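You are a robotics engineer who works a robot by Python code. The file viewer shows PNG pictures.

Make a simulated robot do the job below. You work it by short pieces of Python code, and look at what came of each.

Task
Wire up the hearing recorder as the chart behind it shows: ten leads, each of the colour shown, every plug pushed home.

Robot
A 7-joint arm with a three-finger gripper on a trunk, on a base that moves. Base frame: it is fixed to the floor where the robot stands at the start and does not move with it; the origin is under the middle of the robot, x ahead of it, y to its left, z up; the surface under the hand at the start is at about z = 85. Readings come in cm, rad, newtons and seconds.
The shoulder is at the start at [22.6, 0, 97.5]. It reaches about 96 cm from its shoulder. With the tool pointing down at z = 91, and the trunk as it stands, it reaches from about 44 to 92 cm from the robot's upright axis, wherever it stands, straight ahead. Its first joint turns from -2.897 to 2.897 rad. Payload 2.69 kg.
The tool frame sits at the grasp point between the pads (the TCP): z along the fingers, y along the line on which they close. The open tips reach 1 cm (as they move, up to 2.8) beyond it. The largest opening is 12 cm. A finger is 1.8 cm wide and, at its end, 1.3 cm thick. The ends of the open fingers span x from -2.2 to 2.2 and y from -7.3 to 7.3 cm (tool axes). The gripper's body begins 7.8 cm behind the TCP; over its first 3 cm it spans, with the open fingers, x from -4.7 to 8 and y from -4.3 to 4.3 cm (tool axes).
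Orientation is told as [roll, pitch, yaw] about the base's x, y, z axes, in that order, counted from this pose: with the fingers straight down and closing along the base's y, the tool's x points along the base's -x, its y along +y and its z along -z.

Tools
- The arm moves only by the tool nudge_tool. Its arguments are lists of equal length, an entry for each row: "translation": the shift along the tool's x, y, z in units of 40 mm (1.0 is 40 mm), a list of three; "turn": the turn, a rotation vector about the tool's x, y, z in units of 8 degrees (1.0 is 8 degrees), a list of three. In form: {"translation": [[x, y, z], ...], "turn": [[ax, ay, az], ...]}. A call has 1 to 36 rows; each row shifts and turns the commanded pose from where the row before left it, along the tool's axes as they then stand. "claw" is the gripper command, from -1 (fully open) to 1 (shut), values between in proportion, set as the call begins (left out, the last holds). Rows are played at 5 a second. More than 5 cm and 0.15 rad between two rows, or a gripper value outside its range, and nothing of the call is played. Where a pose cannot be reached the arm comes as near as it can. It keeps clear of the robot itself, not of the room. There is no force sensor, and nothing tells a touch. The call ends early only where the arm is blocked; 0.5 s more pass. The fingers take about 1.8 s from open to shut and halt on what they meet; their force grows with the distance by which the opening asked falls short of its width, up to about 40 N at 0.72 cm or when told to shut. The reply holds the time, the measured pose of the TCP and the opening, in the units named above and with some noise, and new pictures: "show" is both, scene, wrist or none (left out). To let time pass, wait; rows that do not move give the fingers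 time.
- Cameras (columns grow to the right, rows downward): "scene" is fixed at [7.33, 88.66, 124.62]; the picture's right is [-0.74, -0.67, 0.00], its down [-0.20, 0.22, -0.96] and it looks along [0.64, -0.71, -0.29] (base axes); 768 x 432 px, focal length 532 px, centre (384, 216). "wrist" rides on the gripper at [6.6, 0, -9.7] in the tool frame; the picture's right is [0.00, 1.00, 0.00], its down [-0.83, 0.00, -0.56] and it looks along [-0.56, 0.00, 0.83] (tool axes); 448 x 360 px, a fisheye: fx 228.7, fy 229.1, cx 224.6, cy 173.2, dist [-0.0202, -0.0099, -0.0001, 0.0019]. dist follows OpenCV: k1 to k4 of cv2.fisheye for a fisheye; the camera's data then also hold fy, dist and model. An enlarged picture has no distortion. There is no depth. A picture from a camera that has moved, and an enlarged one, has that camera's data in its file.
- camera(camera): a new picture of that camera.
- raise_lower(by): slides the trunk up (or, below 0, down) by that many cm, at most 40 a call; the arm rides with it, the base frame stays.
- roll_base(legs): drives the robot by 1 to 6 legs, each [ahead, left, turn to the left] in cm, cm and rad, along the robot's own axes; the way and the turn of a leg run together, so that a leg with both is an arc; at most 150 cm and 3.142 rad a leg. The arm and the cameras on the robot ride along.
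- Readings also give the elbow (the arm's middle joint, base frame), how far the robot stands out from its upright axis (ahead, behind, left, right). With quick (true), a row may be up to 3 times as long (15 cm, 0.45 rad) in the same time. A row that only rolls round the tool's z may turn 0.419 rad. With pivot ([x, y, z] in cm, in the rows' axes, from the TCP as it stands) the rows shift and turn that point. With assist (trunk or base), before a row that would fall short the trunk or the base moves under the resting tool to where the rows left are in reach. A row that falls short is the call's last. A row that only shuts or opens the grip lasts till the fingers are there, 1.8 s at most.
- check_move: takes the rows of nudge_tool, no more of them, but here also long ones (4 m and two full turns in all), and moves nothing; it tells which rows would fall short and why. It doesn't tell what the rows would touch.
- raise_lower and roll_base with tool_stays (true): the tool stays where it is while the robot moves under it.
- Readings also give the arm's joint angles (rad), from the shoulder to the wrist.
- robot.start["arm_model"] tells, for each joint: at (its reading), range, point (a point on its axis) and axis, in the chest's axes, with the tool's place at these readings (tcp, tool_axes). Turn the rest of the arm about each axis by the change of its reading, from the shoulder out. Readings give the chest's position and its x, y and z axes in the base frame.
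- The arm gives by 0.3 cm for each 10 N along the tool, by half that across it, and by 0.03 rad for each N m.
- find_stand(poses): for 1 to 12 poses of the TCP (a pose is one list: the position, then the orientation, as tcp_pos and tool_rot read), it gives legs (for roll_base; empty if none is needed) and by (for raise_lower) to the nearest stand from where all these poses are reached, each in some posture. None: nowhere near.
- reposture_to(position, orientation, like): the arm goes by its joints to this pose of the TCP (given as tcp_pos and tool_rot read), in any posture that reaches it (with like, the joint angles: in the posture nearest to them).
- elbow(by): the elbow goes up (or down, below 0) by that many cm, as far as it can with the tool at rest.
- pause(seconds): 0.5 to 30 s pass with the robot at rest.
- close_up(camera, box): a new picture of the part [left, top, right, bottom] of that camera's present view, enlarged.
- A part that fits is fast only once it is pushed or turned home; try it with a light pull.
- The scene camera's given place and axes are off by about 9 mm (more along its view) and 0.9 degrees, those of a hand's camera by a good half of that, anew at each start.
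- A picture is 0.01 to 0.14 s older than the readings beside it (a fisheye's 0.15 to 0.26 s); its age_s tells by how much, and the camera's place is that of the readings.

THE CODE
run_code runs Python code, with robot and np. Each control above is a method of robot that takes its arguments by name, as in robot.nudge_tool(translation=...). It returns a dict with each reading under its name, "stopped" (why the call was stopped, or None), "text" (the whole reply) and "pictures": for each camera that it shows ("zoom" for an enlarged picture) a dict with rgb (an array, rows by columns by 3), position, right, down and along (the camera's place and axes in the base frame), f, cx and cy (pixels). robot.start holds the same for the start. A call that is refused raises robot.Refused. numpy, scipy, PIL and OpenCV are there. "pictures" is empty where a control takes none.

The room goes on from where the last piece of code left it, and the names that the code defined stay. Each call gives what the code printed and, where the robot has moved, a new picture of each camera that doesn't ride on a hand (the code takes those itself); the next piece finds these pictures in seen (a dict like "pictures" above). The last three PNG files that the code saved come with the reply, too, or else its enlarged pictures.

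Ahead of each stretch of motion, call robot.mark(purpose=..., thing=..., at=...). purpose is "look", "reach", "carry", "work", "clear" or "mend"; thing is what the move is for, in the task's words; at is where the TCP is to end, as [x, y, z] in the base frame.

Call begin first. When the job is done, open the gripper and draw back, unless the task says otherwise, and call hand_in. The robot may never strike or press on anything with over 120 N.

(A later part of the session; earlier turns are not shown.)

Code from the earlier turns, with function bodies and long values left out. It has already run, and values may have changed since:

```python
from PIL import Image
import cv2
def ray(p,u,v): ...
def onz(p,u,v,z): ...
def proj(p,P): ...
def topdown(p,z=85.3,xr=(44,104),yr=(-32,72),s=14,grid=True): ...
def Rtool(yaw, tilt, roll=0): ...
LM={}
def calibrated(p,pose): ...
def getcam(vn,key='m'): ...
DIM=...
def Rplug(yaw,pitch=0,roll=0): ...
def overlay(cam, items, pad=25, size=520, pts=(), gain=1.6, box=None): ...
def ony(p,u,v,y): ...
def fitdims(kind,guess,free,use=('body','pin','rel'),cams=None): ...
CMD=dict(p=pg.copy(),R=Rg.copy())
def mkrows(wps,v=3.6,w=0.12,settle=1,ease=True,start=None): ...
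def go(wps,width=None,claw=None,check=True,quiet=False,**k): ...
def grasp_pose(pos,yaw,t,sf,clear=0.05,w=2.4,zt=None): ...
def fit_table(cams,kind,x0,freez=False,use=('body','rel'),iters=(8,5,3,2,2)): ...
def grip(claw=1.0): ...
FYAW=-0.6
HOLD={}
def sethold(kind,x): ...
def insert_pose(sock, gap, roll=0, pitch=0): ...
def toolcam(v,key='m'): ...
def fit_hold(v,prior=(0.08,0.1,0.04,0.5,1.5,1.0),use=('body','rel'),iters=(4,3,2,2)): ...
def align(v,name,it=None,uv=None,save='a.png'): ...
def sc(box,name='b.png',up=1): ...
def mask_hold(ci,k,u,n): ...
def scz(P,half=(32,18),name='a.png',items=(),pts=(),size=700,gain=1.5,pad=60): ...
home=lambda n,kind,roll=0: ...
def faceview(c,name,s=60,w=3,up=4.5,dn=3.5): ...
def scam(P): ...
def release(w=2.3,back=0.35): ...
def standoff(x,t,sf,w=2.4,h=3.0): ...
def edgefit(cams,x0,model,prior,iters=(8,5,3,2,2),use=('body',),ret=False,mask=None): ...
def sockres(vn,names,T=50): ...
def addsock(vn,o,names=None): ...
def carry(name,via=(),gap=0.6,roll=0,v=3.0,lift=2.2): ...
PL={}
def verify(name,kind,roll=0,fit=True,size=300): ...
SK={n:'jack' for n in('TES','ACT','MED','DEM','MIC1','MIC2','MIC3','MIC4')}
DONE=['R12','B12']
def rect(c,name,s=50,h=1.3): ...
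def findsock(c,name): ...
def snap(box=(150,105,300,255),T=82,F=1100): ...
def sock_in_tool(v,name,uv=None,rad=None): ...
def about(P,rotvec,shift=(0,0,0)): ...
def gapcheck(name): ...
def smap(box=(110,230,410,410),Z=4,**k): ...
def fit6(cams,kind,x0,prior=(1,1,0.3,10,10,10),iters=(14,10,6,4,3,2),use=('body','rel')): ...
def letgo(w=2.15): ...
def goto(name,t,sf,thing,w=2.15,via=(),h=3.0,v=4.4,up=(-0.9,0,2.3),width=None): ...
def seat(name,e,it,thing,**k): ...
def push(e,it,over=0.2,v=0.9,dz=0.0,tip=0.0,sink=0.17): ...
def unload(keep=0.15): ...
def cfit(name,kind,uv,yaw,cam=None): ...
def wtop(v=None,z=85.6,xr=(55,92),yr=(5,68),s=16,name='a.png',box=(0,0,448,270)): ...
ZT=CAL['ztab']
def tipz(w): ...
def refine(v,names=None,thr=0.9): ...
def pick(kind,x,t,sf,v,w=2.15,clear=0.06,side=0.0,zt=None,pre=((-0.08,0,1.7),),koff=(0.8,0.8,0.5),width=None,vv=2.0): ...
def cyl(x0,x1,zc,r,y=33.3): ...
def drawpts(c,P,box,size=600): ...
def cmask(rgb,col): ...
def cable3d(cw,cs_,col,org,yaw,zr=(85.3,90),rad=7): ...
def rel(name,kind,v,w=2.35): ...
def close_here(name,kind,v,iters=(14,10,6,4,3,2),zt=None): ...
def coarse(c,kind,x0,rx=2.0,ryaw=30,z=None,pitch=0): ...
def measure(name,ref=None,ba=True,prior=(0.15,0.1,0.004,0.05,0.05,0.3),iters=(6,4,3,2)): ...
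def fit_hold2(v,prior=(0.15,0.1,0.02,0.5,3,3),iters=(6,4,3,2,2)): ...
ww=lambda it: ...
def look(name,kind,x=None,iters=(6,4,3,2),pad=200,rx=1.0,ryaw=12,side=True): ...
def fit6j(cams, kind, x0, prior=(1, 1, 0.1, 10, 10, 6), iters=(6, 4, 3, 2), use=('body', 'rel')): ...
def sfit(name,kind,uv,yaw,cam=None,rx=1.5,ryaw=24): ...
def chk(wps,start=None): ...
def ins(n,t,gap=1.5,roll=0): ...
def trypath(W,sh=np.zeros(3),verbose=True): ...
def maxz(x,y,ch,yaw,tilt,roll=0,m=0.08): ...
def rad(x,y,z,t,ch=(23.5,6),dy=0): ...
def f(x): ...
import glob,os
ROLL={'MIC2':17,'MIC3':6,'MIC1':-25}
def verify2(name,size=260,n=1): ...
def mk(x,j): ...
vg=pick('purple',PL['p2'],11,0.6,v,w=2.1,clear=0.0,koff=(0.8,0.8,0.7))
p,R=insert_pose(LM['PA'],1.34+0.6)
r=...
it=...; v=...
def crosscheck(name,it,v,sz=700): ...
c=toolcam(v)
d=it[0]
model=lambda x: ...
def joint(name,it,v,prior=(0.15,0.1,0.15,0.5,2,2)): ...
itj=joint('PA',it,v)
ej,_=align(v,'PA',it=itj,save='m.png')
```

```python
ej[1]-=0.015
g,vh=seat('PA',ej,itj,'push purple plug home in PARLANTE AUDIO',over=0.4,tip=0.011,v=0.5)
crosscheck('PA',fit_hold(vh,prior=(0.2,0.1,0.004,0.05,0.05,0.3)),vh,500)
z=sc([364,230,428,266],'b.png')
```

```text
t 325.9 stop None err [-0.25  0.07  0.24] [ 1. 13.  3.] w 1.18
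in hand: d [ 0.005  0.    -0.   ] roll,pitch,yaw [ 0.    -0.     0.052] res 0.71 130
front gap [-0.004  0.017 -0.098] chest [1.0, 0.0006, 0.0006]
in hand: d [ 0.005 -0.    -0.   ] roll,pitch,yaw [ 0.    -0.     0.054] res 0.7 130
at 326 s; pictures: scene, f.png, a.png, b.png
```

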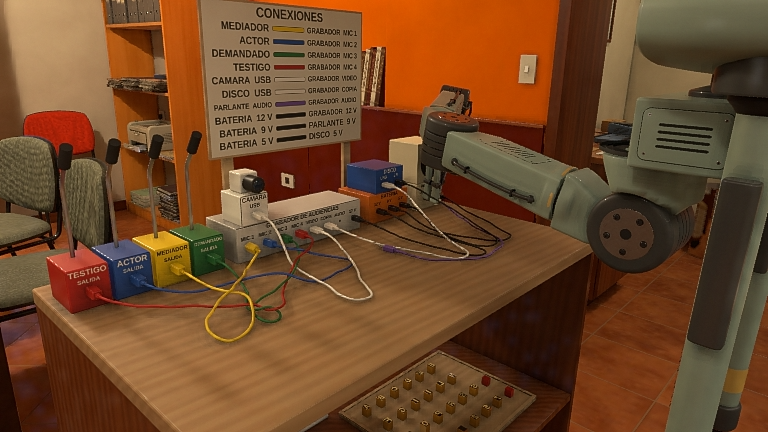

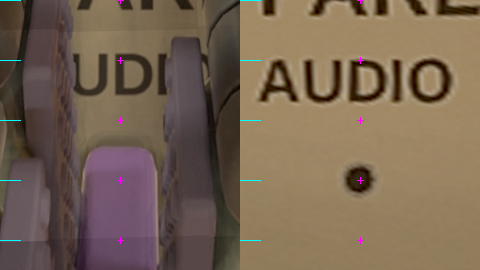

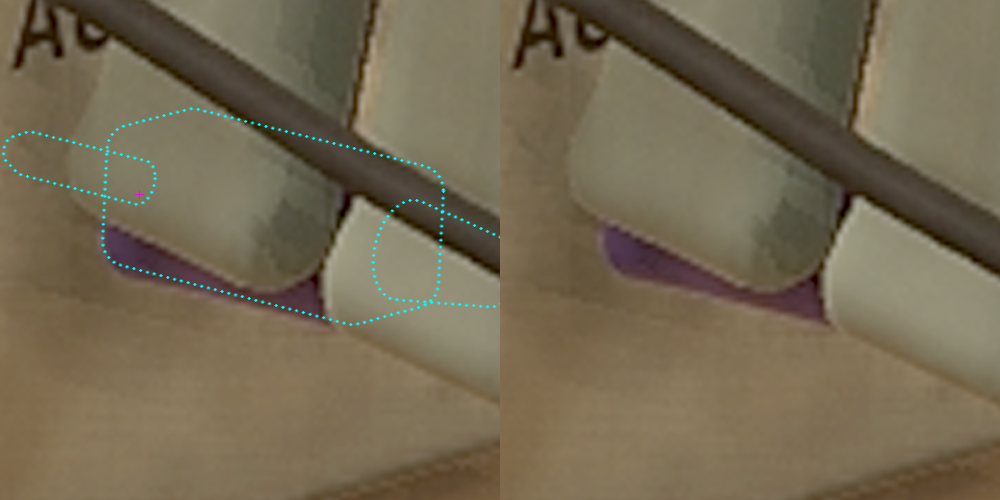

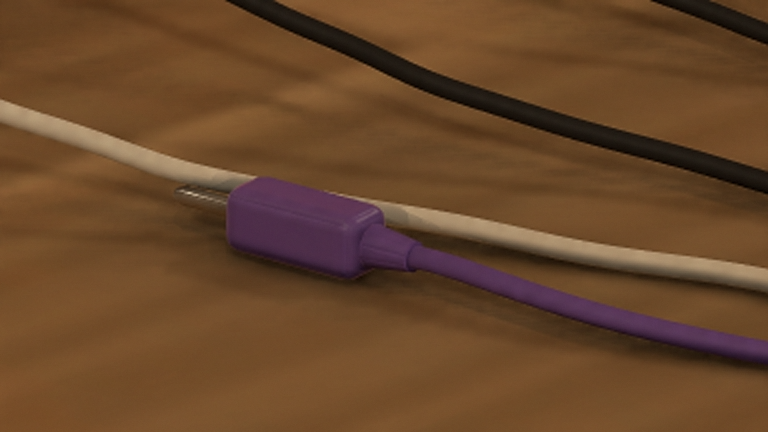

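```python
zs=scam(LM['PA']);u=proj(zs,LM['PA'])[0]
a=overlay(zs,[(DIM['purple'],LM['PA'],Rplug(FYAW))],size=400,gain=1.7,pad=0,box=[u[0]-25,u[1]-35,u[0]+65,u[1]+55])
im=sfit('p1','purple',(364+305/12,230+228/12),0)
Image.fromarray(np.hstack([a,cv2.resize(im,(400,400))])).save('a.png')
M=smap((300,190,560,300),4)
Image.fromarray(topdown(M,xr=(56,92),yr=(-28,26),s=20)).save('c.png')
```

```text
plug6 [77.08  12.046 85.67   5.472 -0.486  4.362] res 0.25 128 lowest {'body': np.float64(-0.04), 'pin': np.float64(0.38), 'rel': np.float64(0.19)}
plug [77.073 12.065  6.399 85.107] res 0.58 130
at 326 s; pictures: a.png, c.png
```

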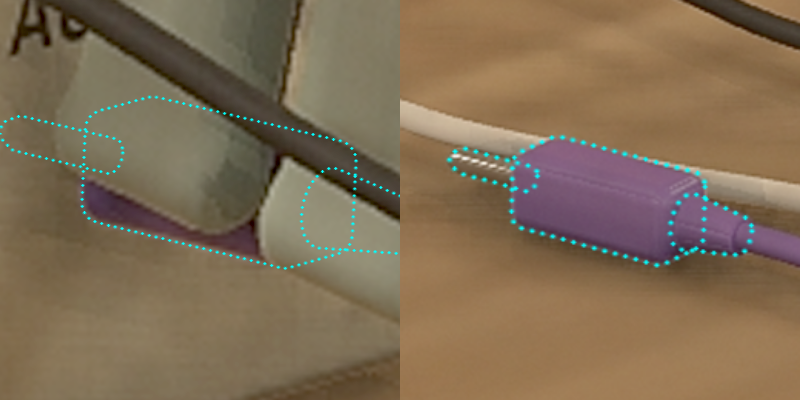

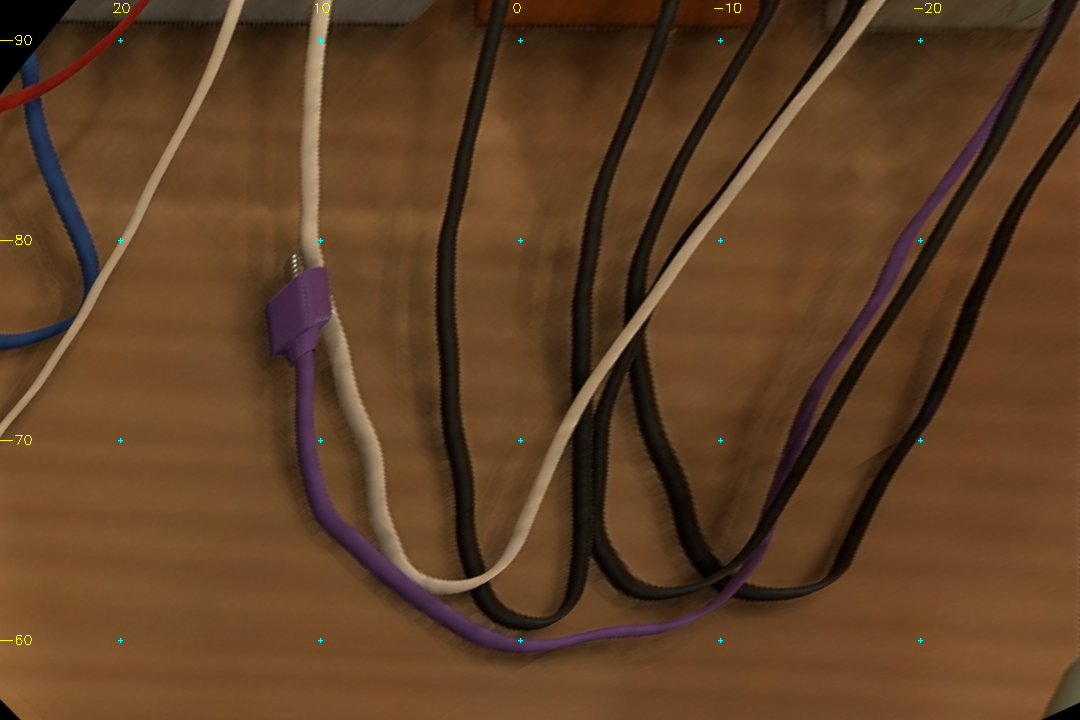

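```python
DONE.append('PA')
robot.mark(purpose='clear',thing='purple plug in PARLANTE AUDIO',at=(CMD['p']+[-1.1,0,2.3]).round(1).tolist())
unload();letgo(2.0)
c0=CMD['p'].copy()
r=goto('p1',4,0.5,'last purple plug',w=2.0,via=[(c0+[-5,1.2,7.0],Rtool(0,10)),(np.array([77.5,-4,99.5]),Rtool(3,7)),(np.array([73.8,10,95]),Rtool(6,4))],v=4.2,up=(-1.1,0,2.3))
if r:
    v=look('p1','purple');rel('p1','purple',v,2.0);print(v['tool'][0]-v['cmd'][0])
```

```text
back 0.24
open t 327.0 w 1.97
t 330.3 tcp [73.48, 11.82, 91.06] err [0.01 0.16 0.1 ] [ -3.   1. -10.] w 2.0 q [-0.92  1.7   1.34  1.97 -1.72 -1.7  -1.17] el [ 52.  41. 108.] ch 102.83
plug6 [77.112 11.798 85.715  6.176 -6.212 -0.605] res 0.5 136 lowest {'body': np.float64(0.05), 'pin': np.float64(0.3), 'rel': np.float64(0.5)}
plug [77.201 11.804  6.215 85.107] res 0.7 139
sf 1.31 side -0.36 clear 3.2
[0.028 0.129 0.151]
at 330 s; pictures: scene, l.png
```

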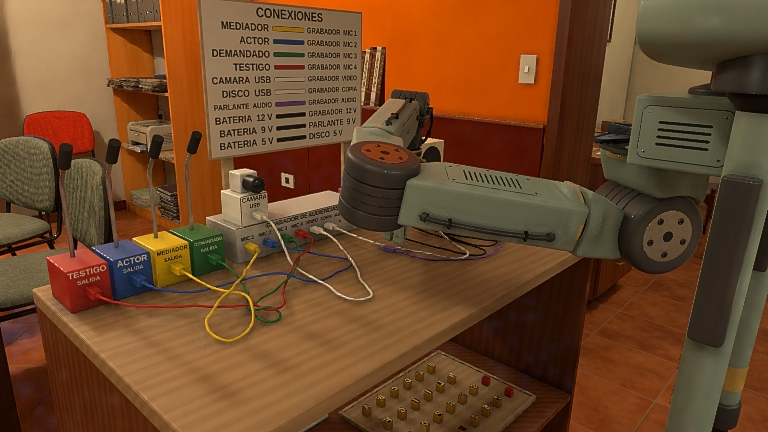

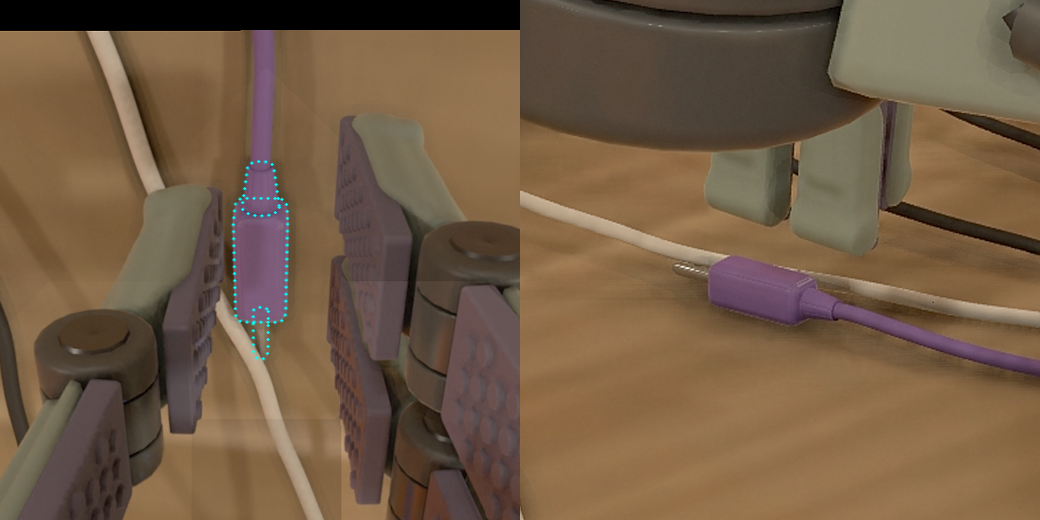

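```python
c=getcam(v['name']);cs=scam([76,11,85.6])
cable3d(c,cs,'white',PL['p1'][:2],PL['p1'][2],zr=(85.2,87.5),rad=7)
print(PL['p1'])
```

```text
[77.201 11.804  6.215 85.107]
at 330 s; pictures: 1755_zoom.png
```

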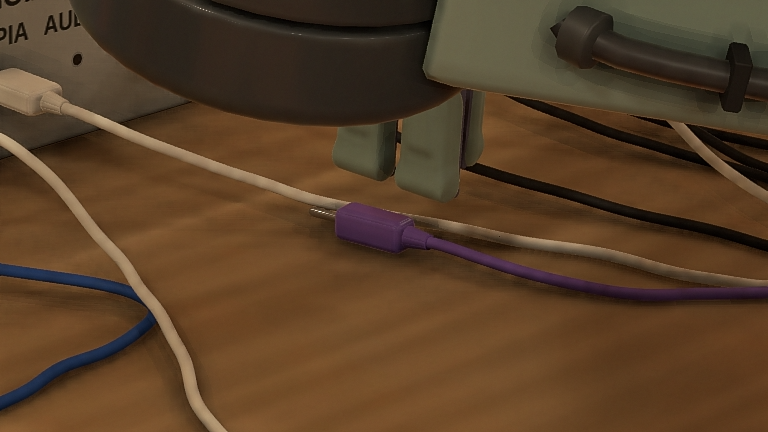

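```python
F=Rplug(PL['p1'][2]);org=np.r_[PL['p1'][:2],ZT]
hs=cv2.cvtColor(c['rgb'],cv2.COLOR_RGB2HSV).astype(float);wh=cv2.GaussianBlur(hs[...,2]-0.8*hs[...,1],(0,0),4)
for uv in ((200,162),(250,180),(290,192),(325,203),(425,220),(450,225),(480,232),(530,243)):
    zs_=np.arange(85.0,87.8,0.02);P=np.array([onz(cs,*uv,z) for z in zs_]);u=proj(c,P)
    g_=np.array([wh[int(b),int(a)] if 0<=a<wh.shape[1] and 0<=b<wh.shape[0] else -999 for a,b in u]);j=int(np.argmax(g_))
    print(uv,(F.T@(P[j]-org)*[-1,1,1]).round(2),round(g_[j]))
```

```text
(200, 162) [-5.34  1.36  1.73] 66
(250, 180) [-3.68  0.62  1.23] 65
(290, 192) [-2.24  0.19  0.99] 80
(325, 203) [-1.08 -0.31  0.71] 84
(425, 220) [5.11 2.58 2.35] 12
(450, 225) [ 2.91 -2.26  0.27] 31
(480, 232) [ 3.93 -2.61  0.15] 45
(530, 243) [ 5.76 -2.99  0.07] 80
at 330 s; pictures: none, as the robot has not moved
```

```python
vg=pick('purple',PL['p1'],3,0.5,v,w=2.0,clear=0.28,side=0.1,koff=(0.8,0.8,0.8))
print('sf',(HOLD['pos']-[-2.2,0,tipz(1.25)])@HOLD['R'][:,0],HOLD['pos'])
im=scz(np.r_[PL['p1'][:2],86.0]+[-1.2,0,0],name='a.png',size=500,pad=130)
```

```text
t 331.4 tcp [74.42, 11.61, 88.21] err [0.07 0.12 0.17] [ 0. -3. -4.] w 2.0 q [-0.9   1.68  1.4   1.94 -1.68 -1.66 -1.16] el [ 53.  41. 107.] ch 102.65
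grip t 332.4 tcp [74.4, 11.62, 88.22] err [0.05 0.13 0.18] w 1.2 None
in hand: d [-0.07  -0.011 -0.   ] roll,pitch,yaw [ 0.001 -0.    -0.261] res 0.5 132
grasp pose - plan [0.025 0.038 0.035]
sf 0.4155402943380322 [-2.614 -0.031  2.638]
at 332 s; pictures: scene, g.png, a.png
```

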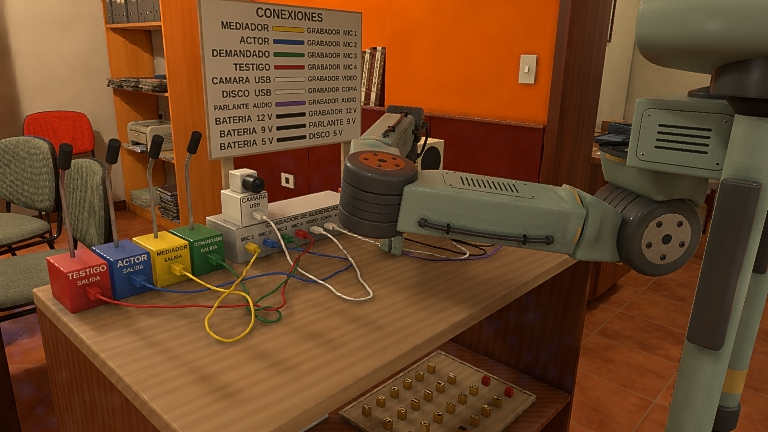

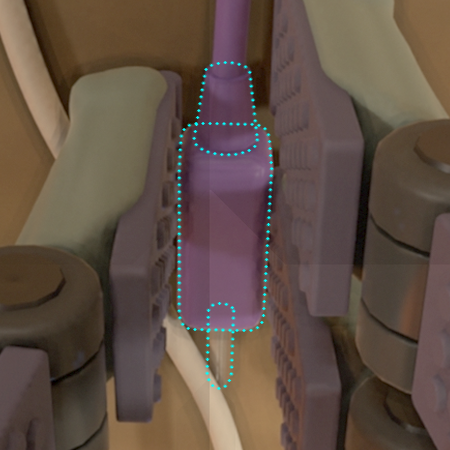

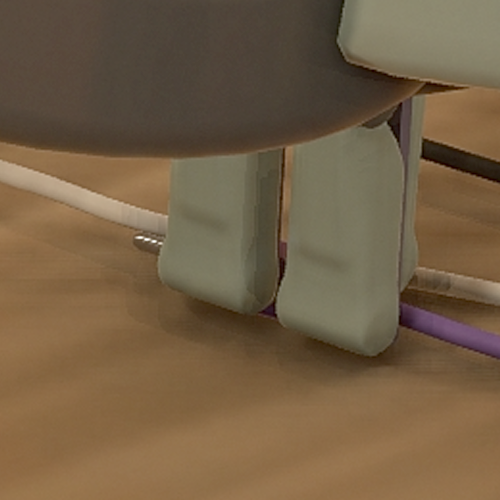

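```python
c0=CMD['p'].copy();p,R=insert_pose(LM['AUDIO'],1.34+0.6);print(p)
robot.mark(purpose='carry',thing='purple plug to GRABADOR AUDIO',at=p.round(1).tolist())
r=go([(c0+[-0.2,0.7,1.8],CMD['R']),([76.5,12,94.5],Rtool(5,3)),([81.5,11.2,94],Rtool(2,3)),(p+[-1.2,-0.05,0.3],R),(p,R)],v=2.6,settle=3)
if r:
    e,it,v=measure('AUDIO',vg)
    Image.open('m.png').save('b.png')
    itj=joint('AUDIO',it,v);ej,_=align(v,'AUDIO',it=itj,save='c.png');os.remove('c.png')
```

```text
[86.594 11.361 90.605]
t 334.9 tcp [86.75, 11.33, 90.58] err [ 0.16 -0.03 -0.02] [ 0. -2. -6.] w 1.2 q [-0.66  1.7   1.43  1.44 -1.64 -1.69 -0.77] el [ 58.  34. 108.] ch 102.91
  AUDIO [-0.06 -0.12]; pose fix [0.057 0.058 0.047] tool-cmd [ 0.174 -0.006  0.062]
in hand: d [-0.01  -0.009 -0.   ] roll,pitch,yaw [ 0.001 -0.    -0.19 ] res 0.62 139
socket off [-0.013 -0.002] score 0.85
tip->socket (along, left, up) [ 0.431  0.029 -0.071] axis yaw,pitch deg [-0.533  0.103]
scene socket off [-0.002 -0.002] 0.8380401730537415
[ 0.063 -0.007 -0.072  0.039  1.026 -0.299] 0.41973773698586314 225
socket off [-0.013 -0.002] score 0.85
tip->socket (along, left, up) [ 0.368  0.044 -0.024] axis yaw,pitch deg [-0.831  1.129]
at 335 s; pictures: scene, m.png, b.png, a.png
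```

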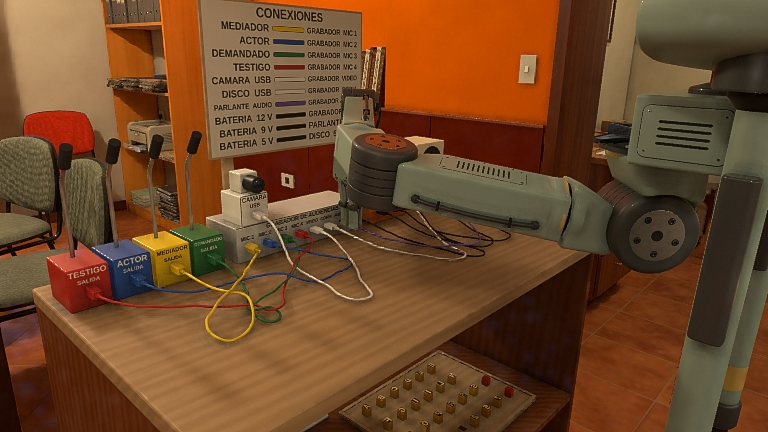

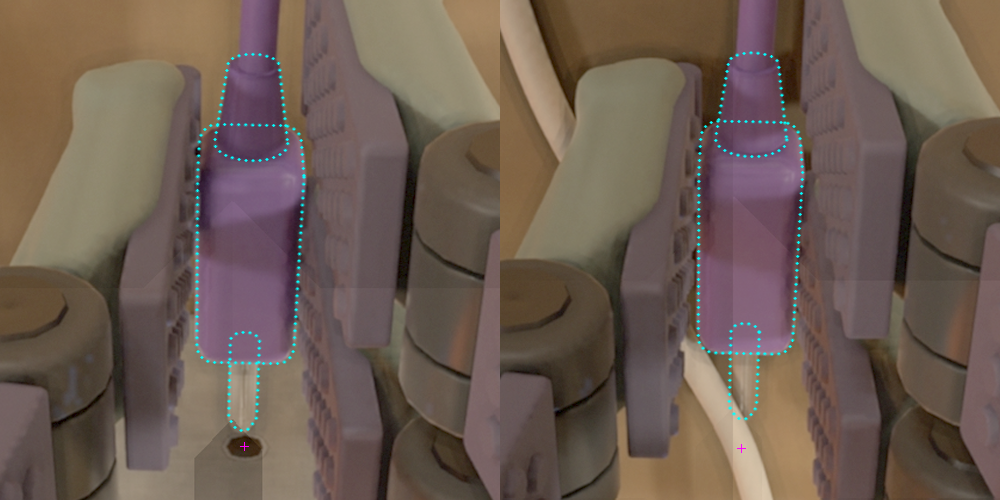

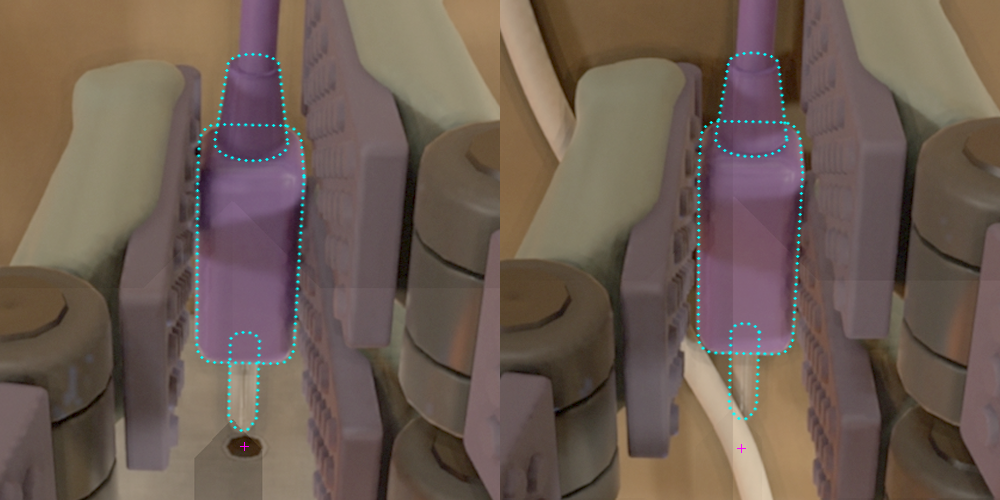

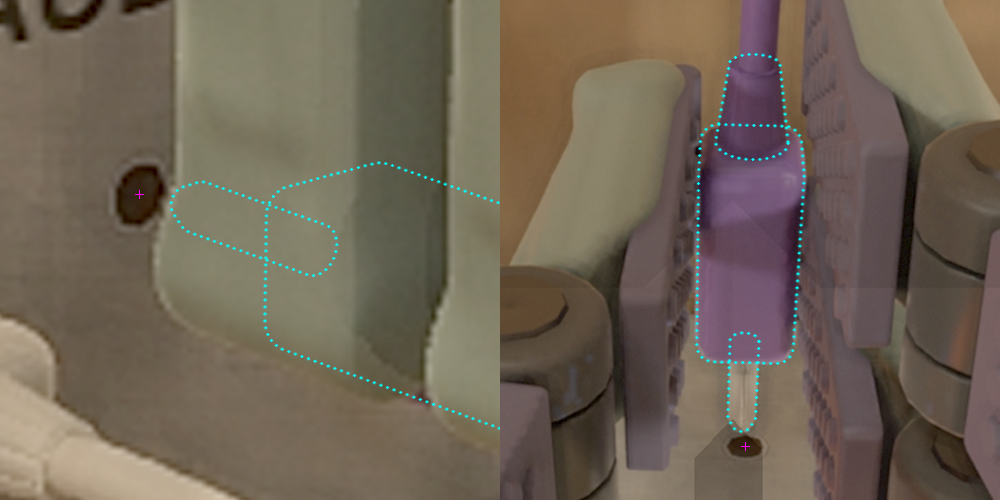

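```python
g,vh=seat('AUDIO',ej,itj,'push purple plug home in GRABADOR AUDIO',over=0.42,tip=0.006,v=0.5)
z=sc([320,205,384,241],'b.png')
```

```text
t 336.6 stop None err [-0.33  0.01  0.23] [ 0. 14. -7.] w 1.2
in hand: d [ 0.008 -0.009 -0.   ] roll,pitch,yaw [ 0.001 -0.    -0.159] res 0.48 138
front gap [ 0.081 -0.052 -0.065] chest [1.0, 0.0006, 0.0011]
at 337 s; pictures: scene, f.png, b.png
```

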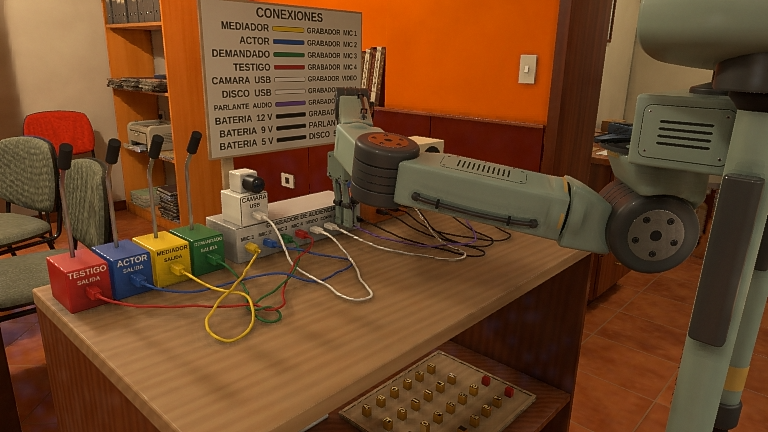

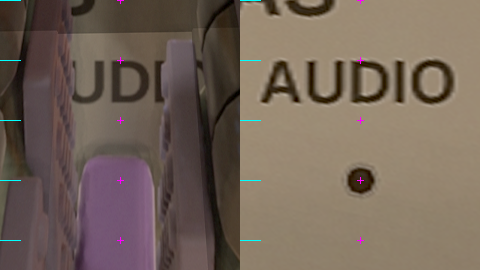

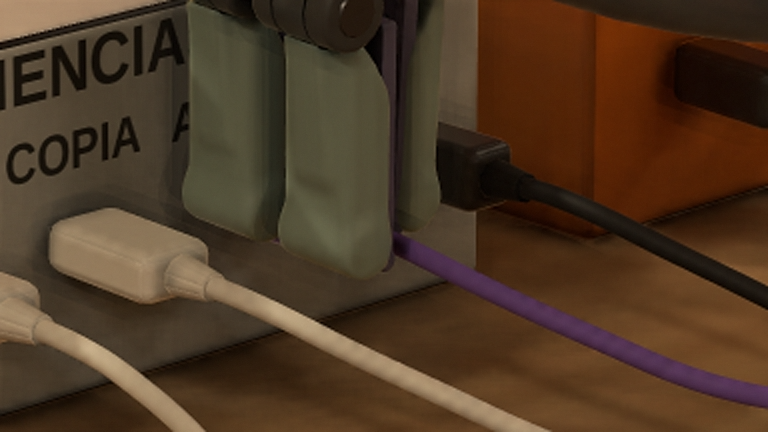

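```python
DONE.append('AUDIO')
c0m=getcam('scene')
def avgcam(P,n=4):
    zs=[scam(P) for _ in range(n)];z=dict(zs[0]);z['rgb']=np.mean([a['rgb'].astype(np.float32) for a in zs],0).round().astype(np.uint8);z.pop('lab',None);return z
def verify3(name,size=260,n=3):
    kind=SK[name];d=DIM[kind];z=avgcam(LM[name]+[-1,0,0],n);roll=ROLL.get(name,0)
    u,s_,off=findsock(c0m,name);S=LM[name].copy()
    if u is not None and s_>0.7:
        o,dd=ray(c0m,*u);n_=Rplug(FYAW)[:,0];S=o+dd*((LM[name]-o)@n_)/(dd@n_)
    model=lambda x:(d,S+Rplug(FYAW)@[x[0],x[5],x[1]],Rplug(FYAW+x[4],x[3],roll+x[2]))
    x,e,n_=edgefit([z],np.zeros(6),model,np.array([0.5,0.03,5,3,1.0,0.005]),use=('body','rel'),ret=True,iters=(8,5,3,2,2))
    print('%6s depth %.3f z %.3f roll %.1f pitch %.1f yaw %.1f y %.3f res %.2f n %d'%(name,*x,e,n_),'sock',(S-LM[name]).round(3),round(s_,2))
    return overlay(z,[model(x)],size=size,pad=25,gain=1.7)
ims=[verify3(n) for n in ('TES','ACT','MED','DEM','MIC1','MIC2','MIC3','MIC4','VIDEO','COPIA','CAM')]
while len(ims)%6: ims.append(np.zeros_like(ims[0]))
Image.fromarray(np.vstack([np.hstack(ims[i:i+6]) for i in range(0,len(ims),6)])).save('a.png')
```

```text
TES depth -0.075 z 0.020 roll 0.3 pitch -0.0 yaw 1.0 y -0.001 res 0.29 n 142 sock [-0.    -0.001  0.007] 0.97
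   ACT depth -0.067 z 0.011 roll -0.0 pitch 0.5 yaw 1.2 y -0.000 res 0.36 n 133 sock [-0.    -0.004  0.002] 0.86
   MED depth 0.023 z -0.013 roll 0.5 pitch 0.4 yaw 0.0 y 0.000 res 0.50 n 128 sock [0.    0.004 0.001] 0.96
   DEM depth -0.023 z 0.002 roll 0.4 pitch 0.9 yaw 0.4 y -0.000 res 0.28 n 128 sock [-0.    -0.002  0.   ] 0.8
  MIC1 depth -0.012 z -0.016 roll -0.1 pitch 0.6 yaw -0.1 y 0.000 res 0.31 n 120 sock [ 0.     0.005 -0.004] 0.97
  MIC2 depth -0.079 z 0.018 roll 1.1 pitch -0.8 yaw -0.5 y -0.000 res 0.30 n 129 sock [-0.    -0.004 -0.005] 0.97
  MIC3 depth 0.053 z -0.018 roll 1.1 pitch -0.3 yaw -0.4 y 0.000 res 0.41 n 105 sock [-0.    -0.002 -0.003] 0.97
  MIC4 depth -0.004 z -0.003 roll 3.2 pitch -0.3 yaw -0.7 y -0.000 res 0.57 n 130 sock [-0.    -0.003 -0.003] 0.97
 VIDEO depth -0.014 z -0.001 roll 0.7 pitch 0.3 yaw 0.1 y 0.000 res 0.23 n 119 sock [-0.    -0.002 -0.004] 0.97
 COPIA depth -0.042 z -0.008 roll 0.1 pitch 2.0 yaw 0.3 y 0.000 res 0.21 n 122 sock [-0.    -0.    -0.003] 0.97
   CAM depth 0.008 z -0.042 roll 0.3 pitch 3.1 yaw -0.3 y 0.001 res 0.24 n 108 sock [-0.    -0.006 -0.003] 0.94
at 337 s; pictures: a.png
```

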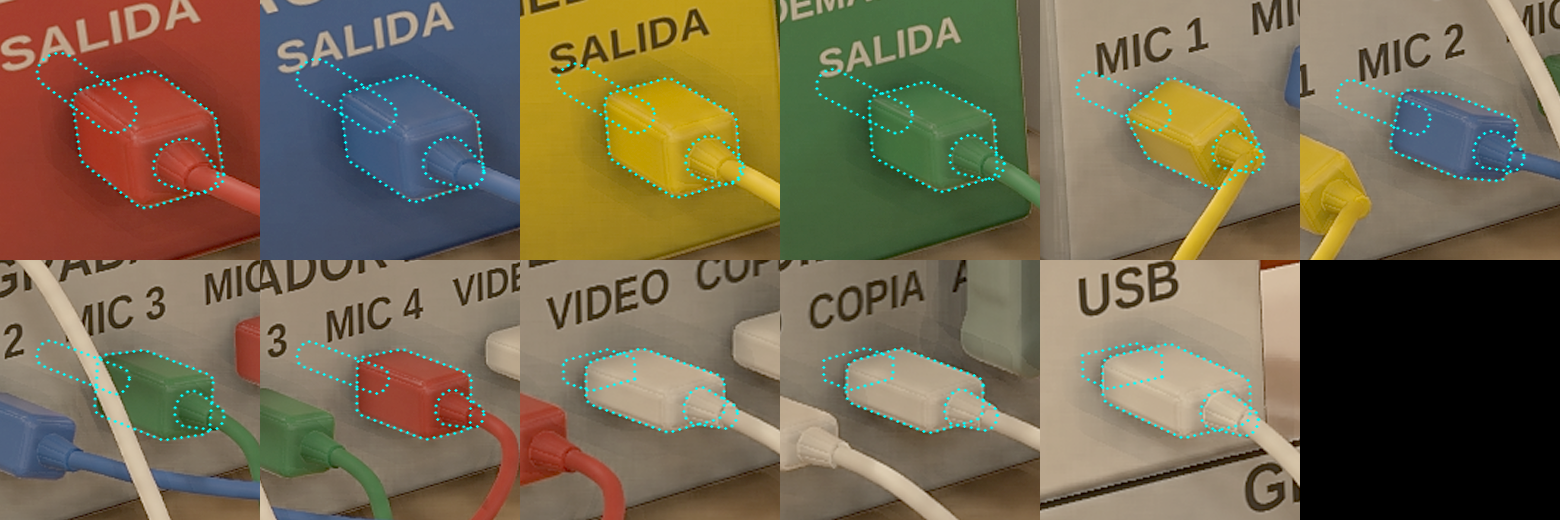

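```python
Pf=np.array([70.,11.,108.])
robot.mark(purpose='clear',thing='purple plug in GRABADOR AUDIO; hand clear of the wiring',at=Pf.tolist())
unload();letgo(2.0)
c0=CMD['p'].copy()
r=go([(c0+[-0.8,0,2.3],CMD['R']),(c0+[-3.5,0,6.0],Rtool(4,6))],v=3.2,settle=0)
r=go([(Pf,Rtool(28,20))],v=3.6,settle=4,claw=-1)
ims=[verify3(n) for n in ('AUDIO','R12','B12','B9','B5','DU','D5','PA','P9','COPIA','VIDEO','CAM')]
Image.fromarray(np.vstack([np.hstack(ims[i:i+6]) for i in range(0,len(ims),6)])).save('a.png')
Image.fromarray(robot.camera(camera='wrist')['pictures']['wrist']['rgb']).resize((896,720)).save('b.png')
```

```text
back 0.35
open t 337.7 w 1.92
t 338.9 tcp [84.84, 11.52, 96.72] err [-0.02  0.13  0.08] [-1.  4. -7.] w 2.01 q [-0.7   1.78  1.34  1.5  -1.68 -1.74 -0.89] el [ 56.  35. 111.] ch 102.95
t 341.2 tcp [70.23, 11.12, 108.11] err [0.23 0.12 0.11] [-7.  1. -5.] w 11.99 q [-0.96  2.02  1.06  1.98 -1.84 -1.83 -1.62] el [ 49.  39. 120.] ch 102.84
 AUDIO depth 0.001 z 0.004 roll 3.7 pitch 0.3 yaw -0.3 y -0.000 res 0.31 n 119 sock [-0.    -0.004 -0.003] 0.97
   R12 depth -0.012 z 0.016 roll -1.9 pitch -0.1 yaw 0.0 y -0.000 res 0.22 n 118 sock [-0.    -0.005  0.001] 0.98
   B12 depth -0.017 z -0.005 roll -2.3 pitch 1.5 yaw -0.0 y 0.000 res 0.23 n 123 sock [-0.    -0.003 -0.001] 0.98
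    B9 depth -0.029 z 0.007 roll -2.1 pitch 1.0 yaw 0.0 y -0.000 res 0.21 n 126 sock [0.    0.005 0.002] 0.98
    B5 depth -0.015 z 0.012 roll -2.0 pitch 0.4 yaw -0.2 y -0.000 res 0.23 n 125 sock [0.    0.008 0.007] 0.98
    DU depth -0.034 z -0.003 roll -0.1 pitch 2.0 yaw 0.2 y 0.000 res 0.22 n 124 sock [0.    0.002 0.001] 0.9
    D5 depth -0.022 z 0.006 roll -2.1 pitch 1.5 yaw -0.0 y -0.000 res 0.22 n 125 sock [0.    0.003 0.002] 0.86
    PA depth -0.013 z 0.003 roll 2.5 pitch 0.1 yaw -0.3 y -0.000 res 0.23 n 116 sock [0.    0.022 0.013] 0.95
    P9 depth -0.029 z -0.003 roll -2.1 pitch 2.0 yaw 0.1 y 0.000 res 0.29 n 131 sock [0.    0.012 0.012] 0.96
 COPIA depth -0.041 z -0.011 roll 0.3 pitch 1.8 yaw 0.3 y 0.000 res 0.23 n 123 sock [-0.    -0.    -0.003] 0.97
 VIDEO depth -0.013 z -0.003 roll 0.7 pitch 0.3 yaw 0.2 y 0.000 res 0.24 n 119 sock [-0.    -0.002 -0.004] 0.97
   CAM depth 0.009 z -0.043 roll 0.5 pitch 2.9 yaw -0.5 y 0.001 res 0.25 n 107 sock [-0.    -0.006 -0.003] 0.94
at 341 s; pictures: scene, a.png, b.png
```

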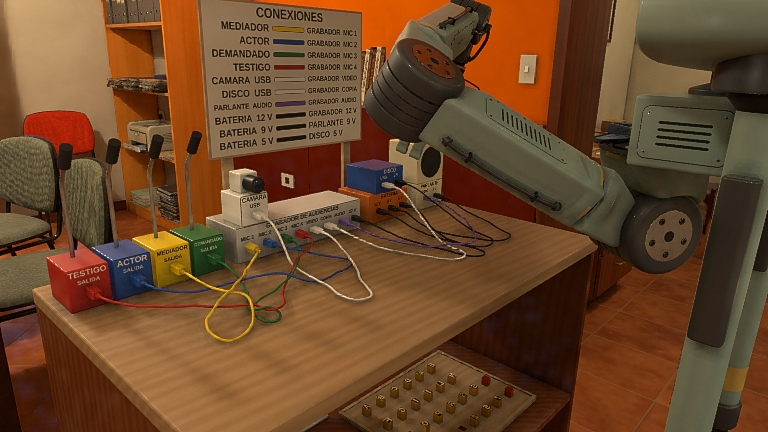

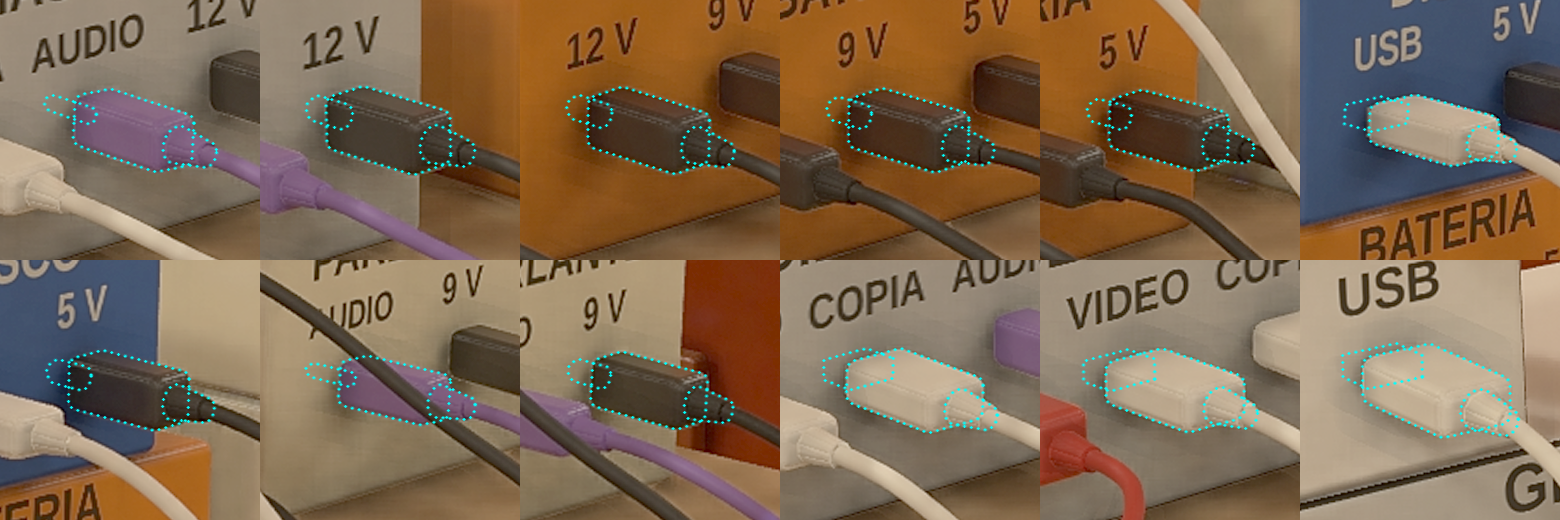

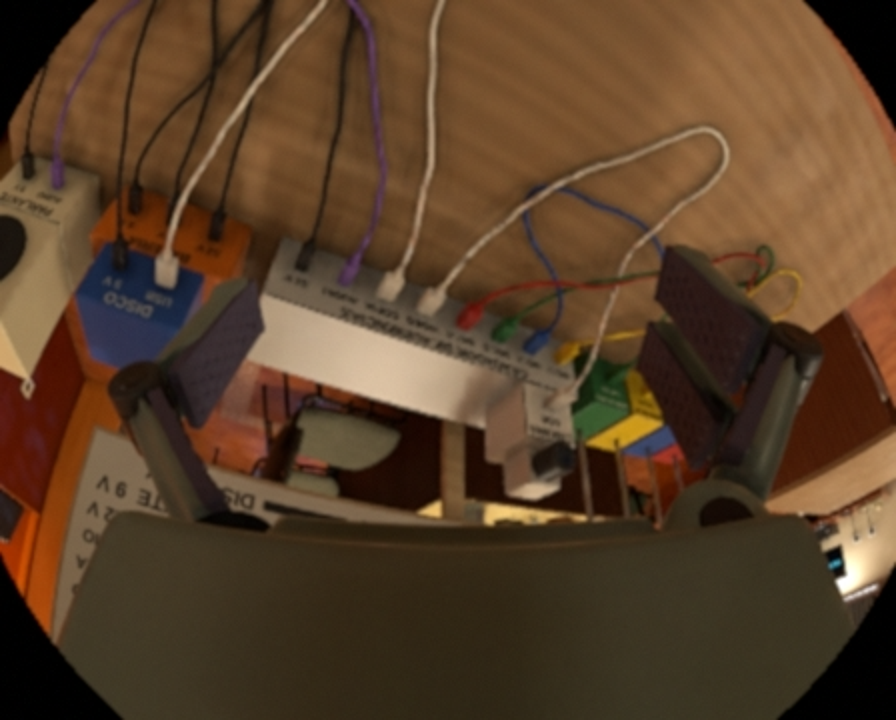

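```python
z=sc([195,0,375,165],'a.png')
M=smap((30,160,560,360),4)
Image.fromarray(topdown(M,xr=(54,100),yr=(-34,70),s=14)).save('b.png')
vf=snap(box=(195,125,310,205),T=48,F=1300);cw=getcam(vf['name'])
ims=[]
for n in ('COPIA','VIDEO','MIC4','MIC3','MIC2','MIC1'):
    d=DIM[SK[n]];roll=ROLL.get(n,0)
    model=lambda x:(d,LM[n]+Rplug(FYAW)@[x[0],x[1],0],Rplug(FYAW,0,roll))
    x,e_,n_=edgefit([cw],np.zeros(2),model,np.array([0.5,0.5]),use=('body','rel'),ret=True,iters=(10,6,4,3,2));print(n,x,round(e_,2),n_)
    ims.append(overlay(cw,[model(x)],size=260,pad=25,gain=1.7))
Image.fromarray(np.hstack(ims)).save('c.png')
```

```text
COPIA [-0.033 -0.094] 0.6 136
VIDEO [ 0.028 -0.055] 0.51 137
MIC4 [ 0.053 -0.008] 0.57 139
MIC3 [0.088 0.013] 0.58 131
MIC2 [ 0.053 -0.083] 0.53 144
MIC1 [ 0.035 -0.035] 0.39 151
at 341 s; pictures: a.png, b.png, c.png
```

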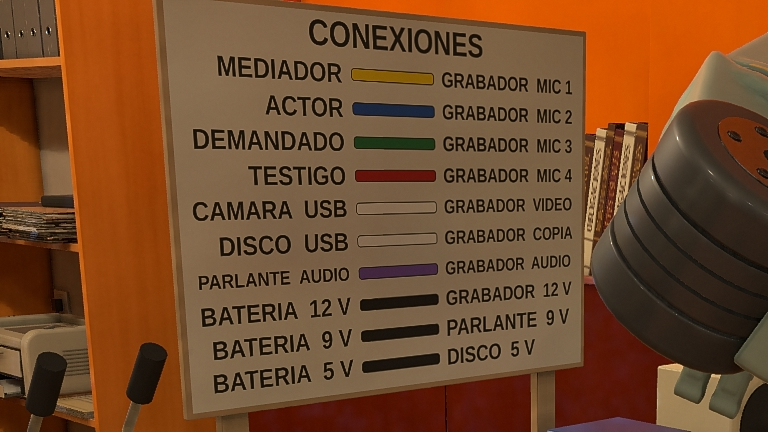

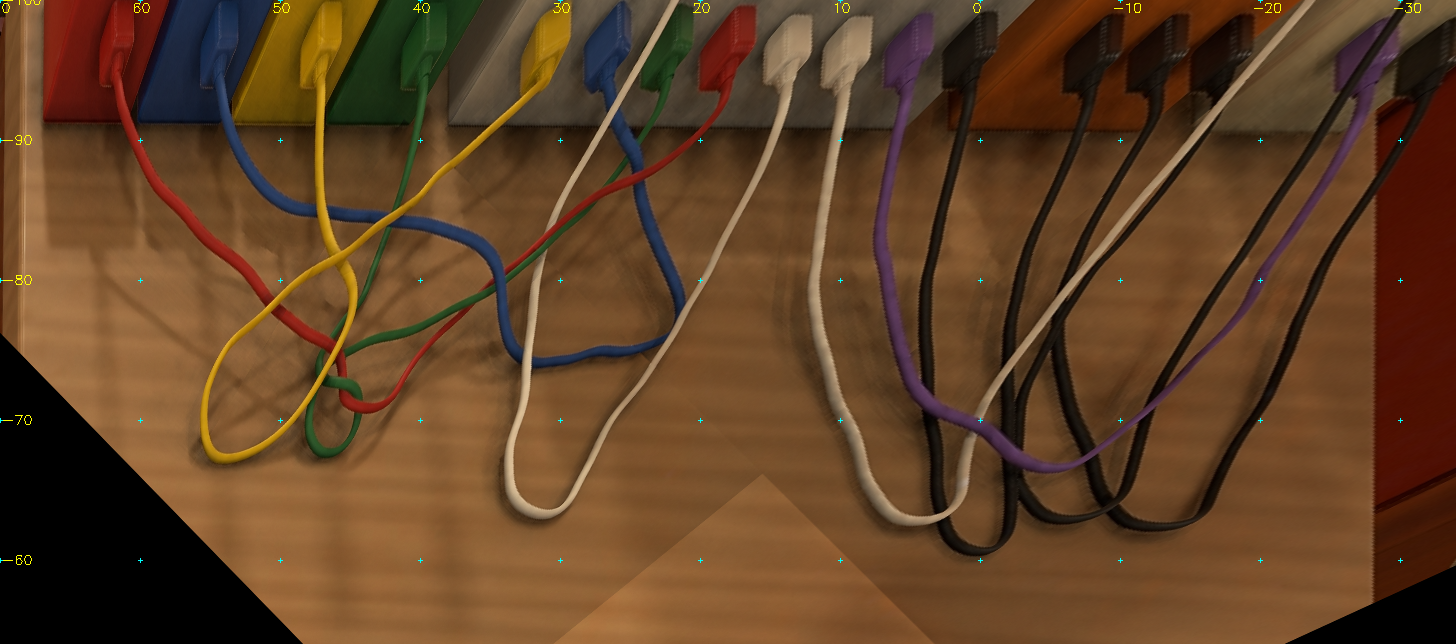

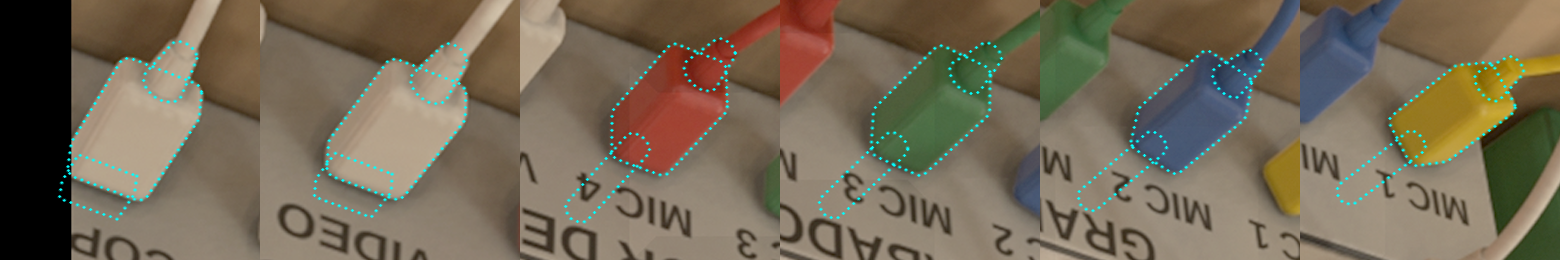

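Request:
hand_in()

```text
Handed in.
```

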